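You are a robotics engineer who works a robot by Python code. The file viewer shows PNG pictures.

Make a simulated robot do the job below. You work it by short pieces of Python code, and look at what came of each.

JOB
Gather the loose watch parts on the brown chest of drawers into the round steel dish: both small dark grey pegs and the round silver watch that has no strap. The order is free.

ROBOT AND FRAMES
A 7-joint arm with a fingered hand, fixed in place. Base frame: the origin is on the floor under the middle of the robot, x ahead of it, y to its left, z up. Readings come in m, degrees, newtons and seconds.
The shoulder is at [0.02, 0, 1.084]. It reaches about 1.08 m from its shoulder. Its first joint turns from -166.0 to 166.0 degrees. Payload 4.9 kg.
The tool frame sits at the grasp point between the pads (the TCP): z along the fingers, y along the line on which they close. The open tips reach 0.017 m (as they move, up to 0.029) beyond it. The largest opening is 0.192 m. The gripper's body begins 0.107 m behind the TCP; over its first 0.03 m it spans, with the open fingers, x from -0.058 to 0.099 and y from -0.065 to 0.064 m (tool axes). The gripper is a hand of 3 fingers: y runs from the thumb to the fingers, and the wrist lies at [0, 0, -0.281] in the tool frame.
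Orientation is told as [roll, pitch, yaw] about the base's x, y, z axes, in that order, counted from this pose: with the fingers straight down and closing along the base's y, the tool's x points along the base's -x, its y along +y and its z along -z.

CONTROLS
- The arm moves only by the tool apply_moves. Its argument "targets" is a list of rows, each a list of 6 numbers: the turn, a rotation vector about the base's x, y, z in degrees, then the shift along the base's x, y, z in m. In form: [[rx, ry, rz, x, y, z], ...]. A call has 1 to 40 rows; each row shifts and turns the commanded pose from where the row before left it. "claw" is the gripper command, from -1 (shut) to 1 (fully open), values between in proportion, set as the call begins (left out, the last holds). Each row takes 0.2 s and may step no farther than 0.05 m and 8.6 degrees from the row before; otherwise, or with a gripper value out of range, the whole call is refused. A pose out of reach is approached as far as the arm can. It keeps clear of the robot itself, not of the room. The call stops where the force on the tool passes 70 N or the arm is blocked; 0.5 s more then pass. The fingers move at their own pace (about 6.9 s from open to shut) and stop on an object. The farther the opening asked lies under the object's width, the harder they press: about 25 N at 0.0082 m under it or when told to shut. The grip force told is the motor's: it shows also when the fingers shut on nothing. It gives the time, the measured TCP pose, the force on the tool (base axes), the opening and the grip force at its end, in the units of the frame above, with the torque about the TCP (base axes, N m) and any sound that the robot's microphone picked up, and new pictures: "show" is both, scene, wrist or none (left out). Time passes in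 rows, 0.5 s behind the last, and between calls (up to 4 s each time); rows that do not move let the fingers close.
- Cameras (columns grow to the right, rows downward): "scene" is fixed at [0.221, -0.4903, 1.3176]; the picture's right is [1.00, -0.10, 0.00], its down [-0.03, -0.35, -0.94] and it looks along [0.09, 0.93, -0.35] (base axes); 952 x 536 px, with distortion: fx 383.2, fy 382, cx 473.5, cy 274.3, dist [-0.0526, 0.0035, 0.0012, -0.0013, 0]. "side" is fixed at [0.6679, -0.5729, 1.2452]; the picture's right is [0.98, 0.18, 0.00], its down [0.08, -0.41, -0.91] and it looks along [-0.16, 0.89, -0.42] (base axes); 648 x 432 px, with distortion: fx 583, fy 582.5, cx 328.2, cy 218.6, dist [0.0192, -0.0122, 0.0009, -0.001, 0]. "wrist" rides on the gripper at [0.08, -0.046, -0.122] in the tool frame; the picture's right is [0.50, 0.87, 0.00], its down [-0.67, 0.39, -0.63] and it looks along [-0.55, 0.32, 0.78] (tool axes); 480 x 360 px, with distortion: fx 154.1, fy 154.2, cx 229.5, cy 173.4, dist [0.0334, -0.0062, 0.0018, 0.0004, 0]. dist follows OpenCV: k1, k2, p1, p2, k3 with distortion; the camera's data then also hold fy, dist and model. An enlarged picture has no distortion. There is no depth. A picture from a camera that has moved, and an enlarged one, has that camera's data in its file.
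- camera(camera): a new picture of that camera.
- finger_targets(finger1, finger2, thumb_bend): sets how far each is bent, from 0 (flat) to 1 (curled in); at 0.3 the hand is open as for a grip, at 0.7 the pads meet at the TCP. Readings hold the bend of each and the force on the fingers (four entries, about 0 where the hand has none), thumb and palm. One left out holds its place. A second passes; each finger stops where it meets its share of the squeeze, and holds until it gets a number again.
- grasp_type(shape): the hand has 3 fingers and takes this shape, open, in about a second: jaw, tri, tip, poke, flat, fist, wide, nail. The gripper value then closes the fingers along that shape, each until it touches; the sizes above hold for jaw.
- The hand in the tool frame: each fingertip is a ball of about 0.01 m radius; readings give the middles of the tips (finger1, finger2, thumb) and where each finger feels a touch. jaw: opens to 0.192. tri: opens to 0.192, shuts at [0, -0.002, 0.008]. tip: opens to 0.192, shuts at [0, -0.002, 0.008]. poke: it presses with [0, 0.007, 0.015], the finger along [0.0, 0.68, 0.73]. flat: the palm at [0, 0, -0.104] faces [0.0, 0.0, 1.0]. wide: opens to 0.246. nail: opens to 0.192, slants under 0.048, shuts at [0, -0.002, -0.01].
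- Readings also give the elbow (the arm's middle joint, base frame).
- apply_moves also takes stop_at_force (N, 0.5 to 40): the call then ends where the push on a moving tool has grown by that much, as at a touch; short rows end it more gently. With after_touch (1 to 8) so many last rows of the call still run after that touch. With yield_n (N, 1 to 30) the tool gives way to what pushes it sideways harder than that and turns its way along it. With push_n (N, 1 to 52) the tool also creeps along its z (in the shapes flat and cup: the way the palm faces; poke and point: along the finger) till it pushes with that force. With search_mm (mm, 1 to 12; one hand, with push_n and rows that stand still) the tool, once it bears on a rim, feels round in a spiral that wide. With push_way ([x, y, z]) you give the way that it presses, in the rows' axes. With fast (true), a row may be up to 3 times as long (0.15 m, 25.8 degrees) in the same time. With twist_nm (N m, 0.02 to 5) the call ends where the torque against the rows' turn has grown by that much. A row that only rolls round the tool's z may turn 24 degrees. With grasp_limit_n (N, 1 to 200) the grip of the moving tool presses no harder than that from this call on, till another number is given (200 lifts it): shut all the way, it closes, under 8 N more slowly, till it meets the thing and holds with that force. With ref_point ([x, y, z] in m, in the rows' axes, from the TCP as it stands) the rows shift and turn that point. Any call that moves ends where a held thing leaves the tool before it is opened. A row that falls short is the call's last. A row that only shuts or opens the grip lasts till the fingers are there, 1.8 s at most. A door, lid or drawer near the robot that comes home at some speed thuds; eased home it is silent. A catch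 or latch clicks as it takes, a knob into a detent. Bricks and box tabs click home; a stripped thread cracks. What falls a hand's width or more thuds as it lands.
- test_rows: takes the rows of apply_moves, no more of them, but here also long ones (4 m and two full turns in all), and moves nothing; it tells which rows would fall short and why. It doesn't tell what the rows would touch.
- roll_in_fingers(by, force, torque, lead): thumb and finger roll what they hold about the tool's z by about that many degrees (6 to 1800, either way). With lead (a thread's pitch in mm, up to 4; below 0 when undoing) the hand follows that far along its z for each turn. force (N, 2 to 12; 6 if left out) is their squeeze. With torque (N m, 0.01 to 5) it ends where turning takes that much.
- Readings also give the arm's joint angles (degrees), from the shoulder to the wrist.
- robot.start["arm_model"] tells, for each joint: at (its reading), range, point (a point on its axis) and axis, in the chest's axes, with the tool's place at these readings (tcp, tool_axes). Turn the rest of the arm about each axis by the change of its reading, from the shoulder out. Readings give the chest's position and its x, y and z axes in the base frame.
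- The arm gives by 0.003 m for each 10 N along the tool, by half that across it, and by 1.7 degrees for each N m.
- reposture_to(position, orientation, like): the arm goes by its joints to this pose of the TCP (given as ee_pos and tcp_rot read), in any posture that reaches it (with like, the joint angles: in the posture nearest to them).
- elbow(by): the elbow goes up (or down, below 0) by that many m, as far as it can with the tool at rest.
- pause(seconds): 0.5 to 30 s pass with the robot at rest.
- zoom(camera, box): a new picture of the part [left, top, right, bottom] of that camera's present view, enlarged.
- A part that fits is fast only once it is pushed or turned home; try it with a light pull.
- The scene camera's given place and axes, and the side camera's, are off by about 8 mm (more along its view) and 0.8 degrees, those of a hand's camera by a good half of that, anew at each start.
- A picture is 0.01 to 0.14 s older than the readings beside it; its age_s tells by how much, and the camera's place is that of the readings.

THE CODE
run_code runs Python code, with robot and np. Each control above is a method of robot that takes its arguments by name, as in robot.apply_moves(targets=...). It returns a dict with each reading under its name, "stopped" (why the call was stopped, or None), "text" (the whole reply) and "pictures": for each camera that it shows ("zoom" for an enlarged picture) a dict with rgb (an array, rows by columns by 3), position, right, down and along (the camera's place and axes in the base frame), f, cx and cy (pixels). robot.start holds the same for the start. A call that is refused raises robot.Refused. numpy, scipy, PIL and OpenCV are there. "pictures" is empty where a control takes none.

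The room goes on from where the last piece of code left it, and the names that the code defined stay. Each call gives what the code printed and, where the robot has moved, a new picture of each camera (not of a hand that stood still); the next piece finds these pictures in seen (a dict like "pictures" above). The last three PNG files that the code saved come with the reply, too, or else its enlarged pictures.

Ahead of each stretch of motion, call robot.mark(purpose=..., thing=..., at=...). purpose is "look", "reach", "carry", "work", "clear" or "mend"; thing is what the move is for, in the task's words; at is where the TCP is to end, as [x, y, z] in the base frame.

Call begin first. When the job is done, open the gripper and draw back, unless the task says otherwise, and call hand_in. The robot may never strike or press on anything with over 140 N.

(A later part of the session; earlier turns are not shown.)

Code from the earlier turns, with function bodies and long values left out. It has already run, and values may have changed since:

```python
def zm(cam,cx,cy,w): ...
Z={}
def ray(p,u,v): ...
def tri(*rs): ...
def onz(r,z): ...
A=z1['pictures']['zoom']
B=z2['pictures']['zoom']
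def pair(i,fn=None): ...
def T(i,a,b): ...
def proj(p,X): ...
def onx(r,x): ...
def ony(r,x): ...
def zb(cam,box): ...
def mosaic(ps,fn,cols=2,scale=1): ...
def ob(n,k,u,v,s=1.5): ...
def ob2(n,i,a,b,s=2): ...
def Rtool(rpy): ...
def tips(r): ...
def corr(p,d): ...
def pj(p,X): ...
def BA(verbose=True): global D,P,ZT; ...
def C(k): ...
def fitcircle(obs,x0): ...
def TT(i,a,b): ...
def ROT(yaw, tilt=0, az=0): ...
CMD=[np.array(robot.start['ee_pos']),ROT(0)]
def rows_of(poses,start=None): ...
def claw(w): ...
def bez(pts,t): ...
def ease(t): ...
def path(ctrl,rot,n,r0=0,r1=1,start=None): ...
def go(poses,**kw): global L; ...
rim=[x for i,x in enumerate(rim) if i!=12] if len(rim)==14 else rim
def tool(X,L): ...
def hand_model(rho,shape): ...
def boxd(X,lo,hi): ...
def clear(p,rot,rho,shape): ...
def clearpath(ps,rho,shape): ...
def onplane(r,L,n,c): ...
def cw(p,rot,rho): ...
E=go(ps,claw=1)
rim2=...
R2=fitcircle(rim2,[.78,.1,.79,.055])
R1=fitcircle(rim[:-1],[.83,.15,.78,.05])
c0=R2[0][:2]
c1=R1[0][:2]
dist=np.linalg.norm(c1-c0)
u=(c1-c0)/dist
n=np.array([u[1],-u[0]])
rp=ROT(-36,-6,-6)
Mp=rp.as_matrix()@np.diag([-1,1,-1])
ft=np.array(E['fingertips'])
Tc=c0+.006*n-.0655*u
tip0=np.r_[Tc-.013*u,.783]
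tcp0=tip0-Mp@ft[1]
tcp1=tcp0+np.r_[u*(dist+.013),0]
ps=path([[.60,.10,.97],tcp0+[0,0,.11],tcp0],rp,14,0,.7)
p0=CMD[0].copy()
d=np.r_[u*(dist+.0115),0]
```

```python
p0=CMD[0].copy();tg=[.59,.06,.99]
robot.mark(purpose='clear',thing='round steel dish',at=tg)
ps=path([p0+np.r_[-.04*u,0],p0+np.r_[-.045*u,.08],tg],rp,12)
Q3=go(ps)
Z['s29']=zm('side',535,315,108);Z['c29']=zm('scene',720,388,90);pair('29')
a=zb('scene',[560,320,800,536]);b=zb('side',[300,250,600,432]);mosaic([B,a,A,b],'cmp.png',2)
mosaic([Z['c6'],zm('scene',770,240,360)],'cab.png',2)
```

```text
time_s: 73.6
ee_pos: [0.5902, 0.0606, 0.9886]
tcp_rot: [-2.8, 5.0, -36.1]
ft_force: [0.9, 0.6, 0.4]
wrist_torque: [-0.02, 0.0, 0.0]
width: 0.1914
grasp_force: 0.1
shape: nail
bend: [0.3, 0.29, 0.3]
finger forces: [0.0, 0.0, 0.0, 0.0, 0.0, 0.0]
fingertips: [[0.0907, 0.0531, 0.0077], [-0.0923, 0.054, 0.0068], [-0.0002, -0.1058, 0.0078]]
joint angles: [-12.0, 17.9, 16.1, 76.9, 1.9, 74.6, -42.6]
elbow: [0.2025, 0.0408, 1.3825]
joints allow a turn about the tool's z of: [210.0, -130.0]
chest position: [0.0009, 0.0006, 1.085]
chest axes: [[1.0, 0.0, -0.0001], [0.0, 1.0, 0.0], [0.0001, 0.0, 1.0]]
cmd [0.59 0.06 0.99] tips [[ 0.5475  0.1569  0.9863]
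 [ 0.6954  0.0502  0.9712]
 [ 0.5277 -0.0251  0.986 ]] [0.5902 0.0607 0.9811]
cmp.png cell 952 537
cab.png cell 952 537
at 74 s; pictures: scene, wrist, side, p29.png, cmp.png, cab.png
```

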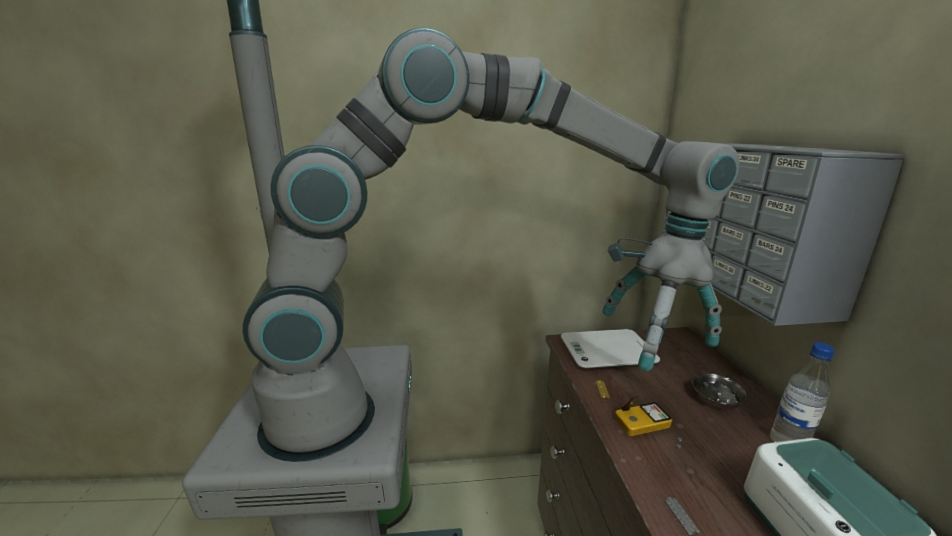

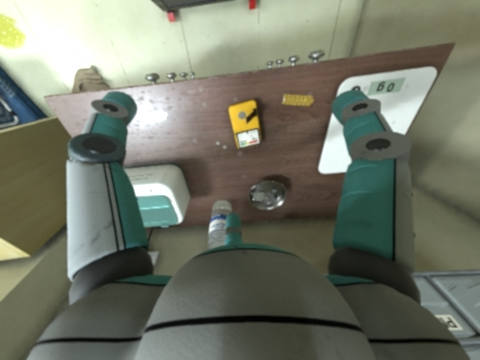

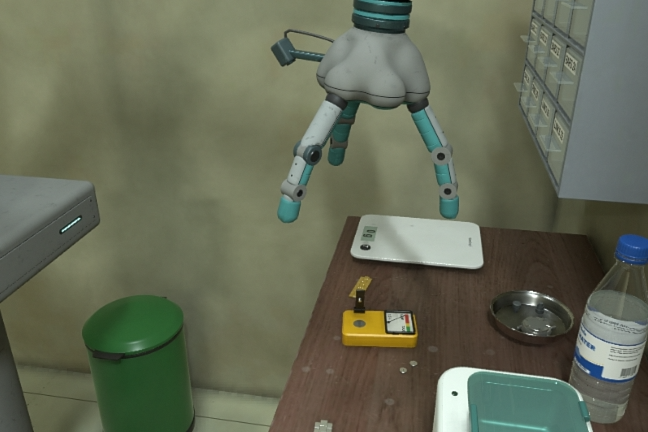

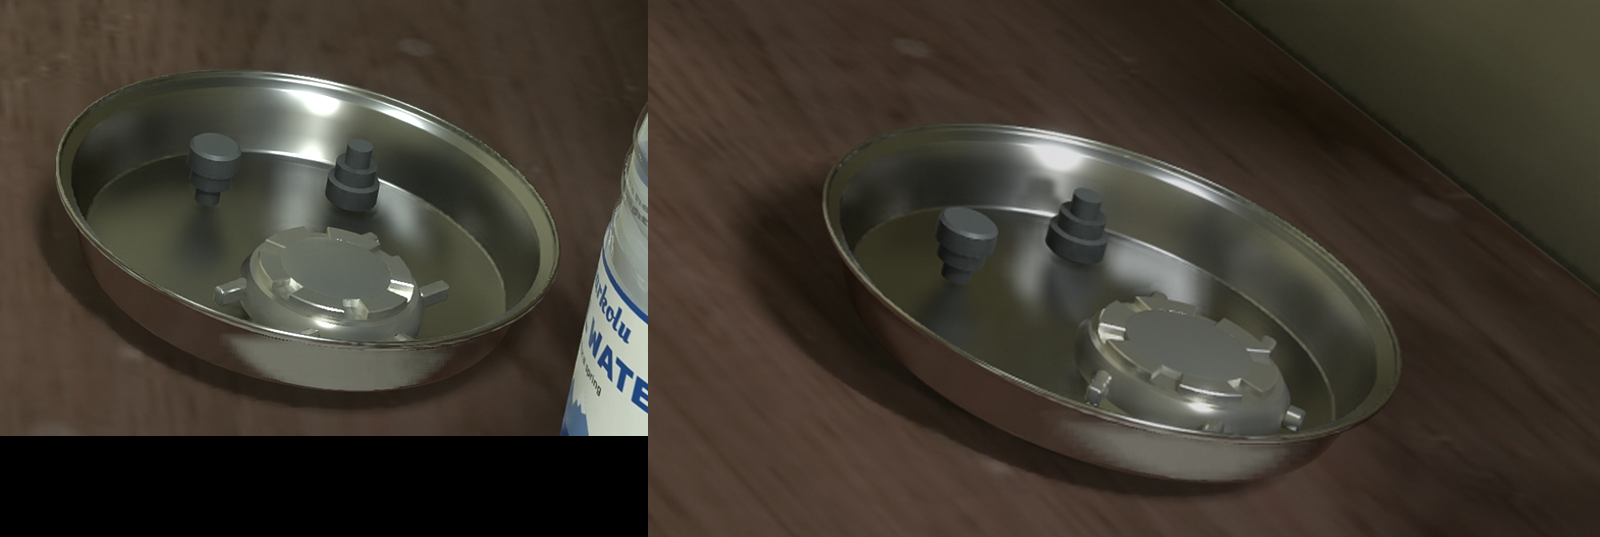

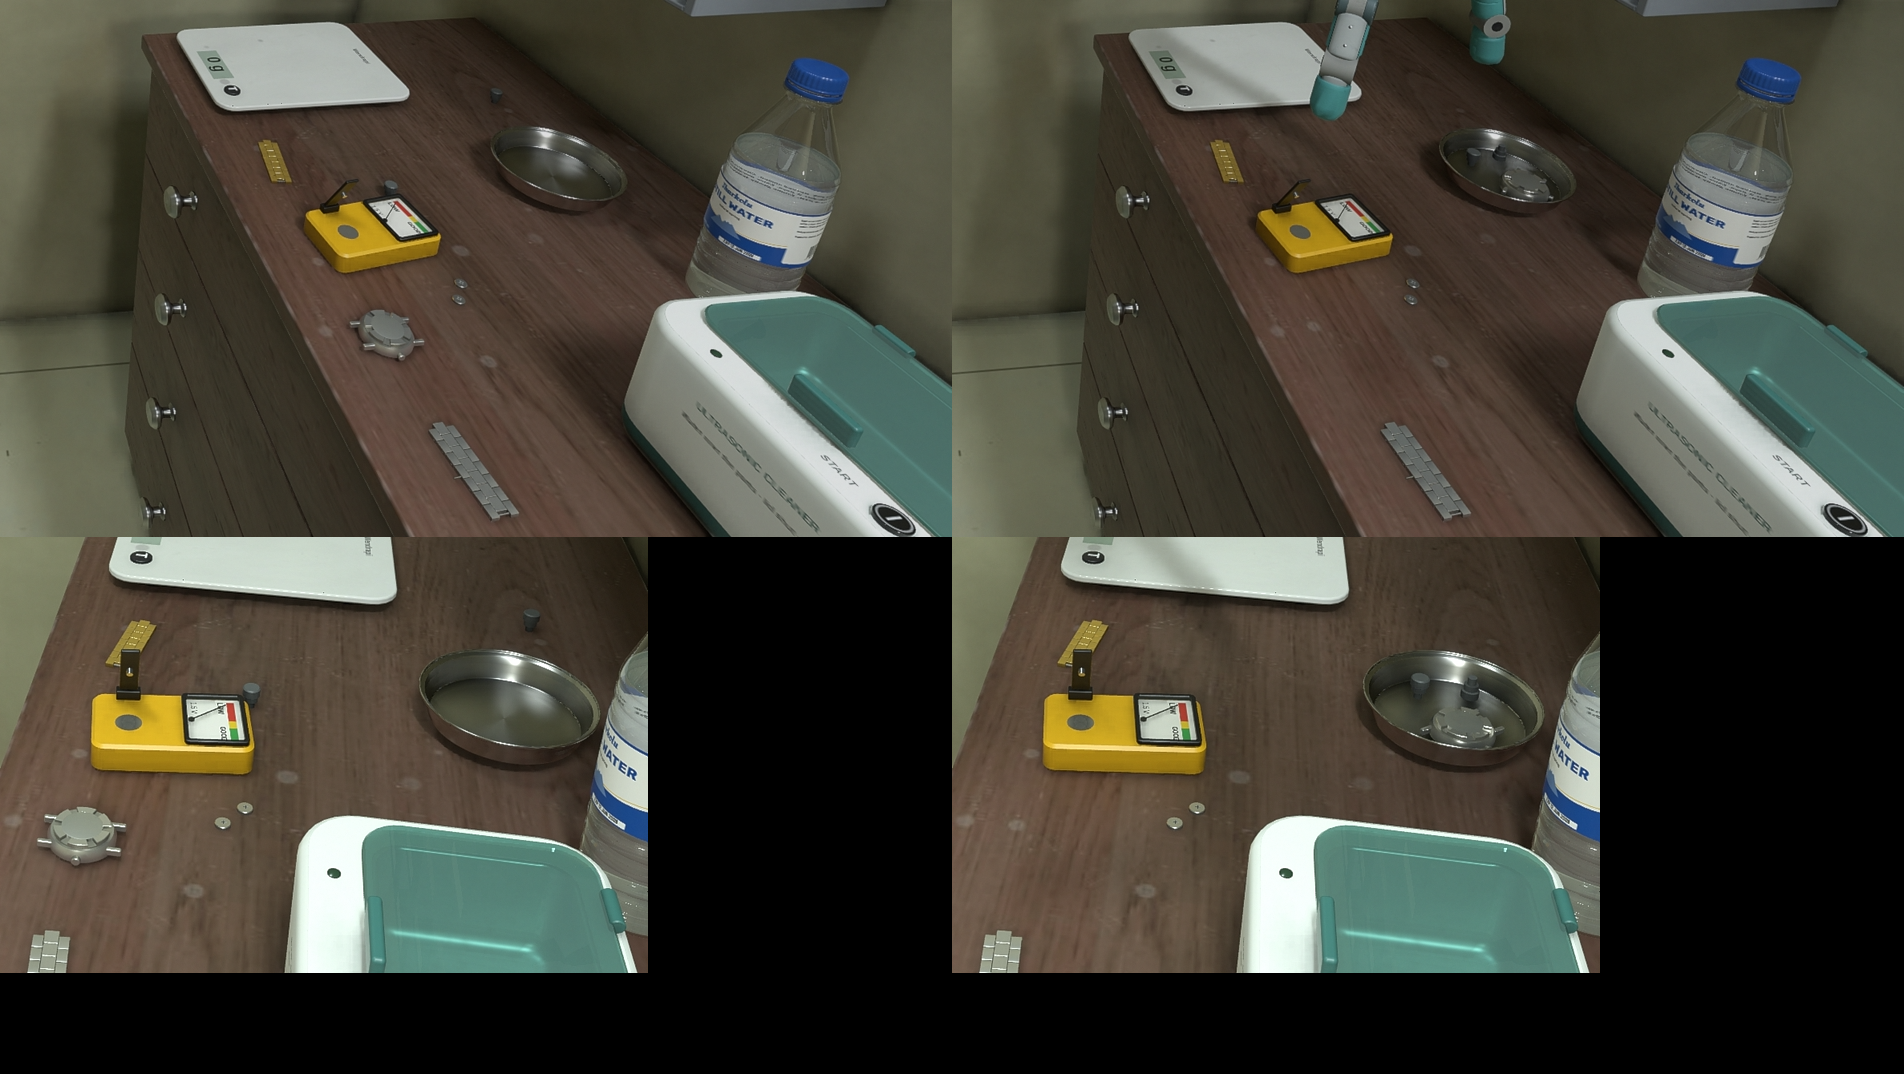

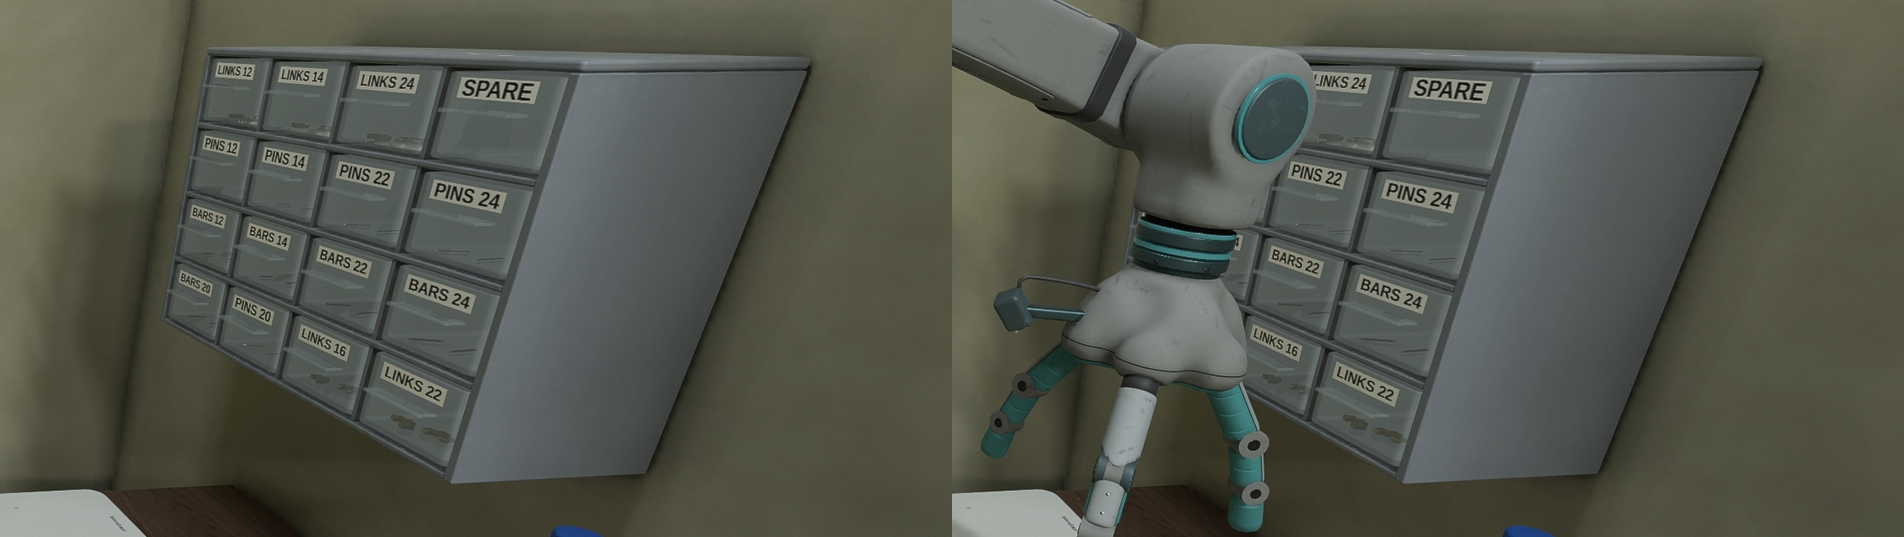

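```python
rim3=[('s29',*uv) for uv in [(56,165),(560,255),(240,70),(390,350)]]+[('c29',a-648,b) for a,b in [(822,205),(1403,360),(975,123),(1260,443)]]
R3=fitcircle(rim3,[.82,.14,.79,.055]);print(R3,np.linalg.norm(R3[0][:2]-c1))
a=TT('29',(215,145),(966,221))[0];b=TT('29',(360,147),(1087,196))[0];print(a,b,TT('29',(335,268),(1187,345)))
print('turn',np.degrees(np.arctan2(*(b-a)[1::-1])-np.arctan2(.167-.1688,.8528-.815)))
```

```text
(array([0.8232, 0.1403, 0.7911, 0.0553]), np.float64(0.0005617238632731267)) 0.005194834473625144
[0.8062 0.1616 0.7903] [0.8396 0.1672 0.7905] (array([0.8279, 0.1195, 0.7877]), [0.0001, 0.0001])
turn 12.215765942549659
at 74 s; pictures: none, as the robot has not moved
```

Request:
hand_in()

```text
Handed in.
```

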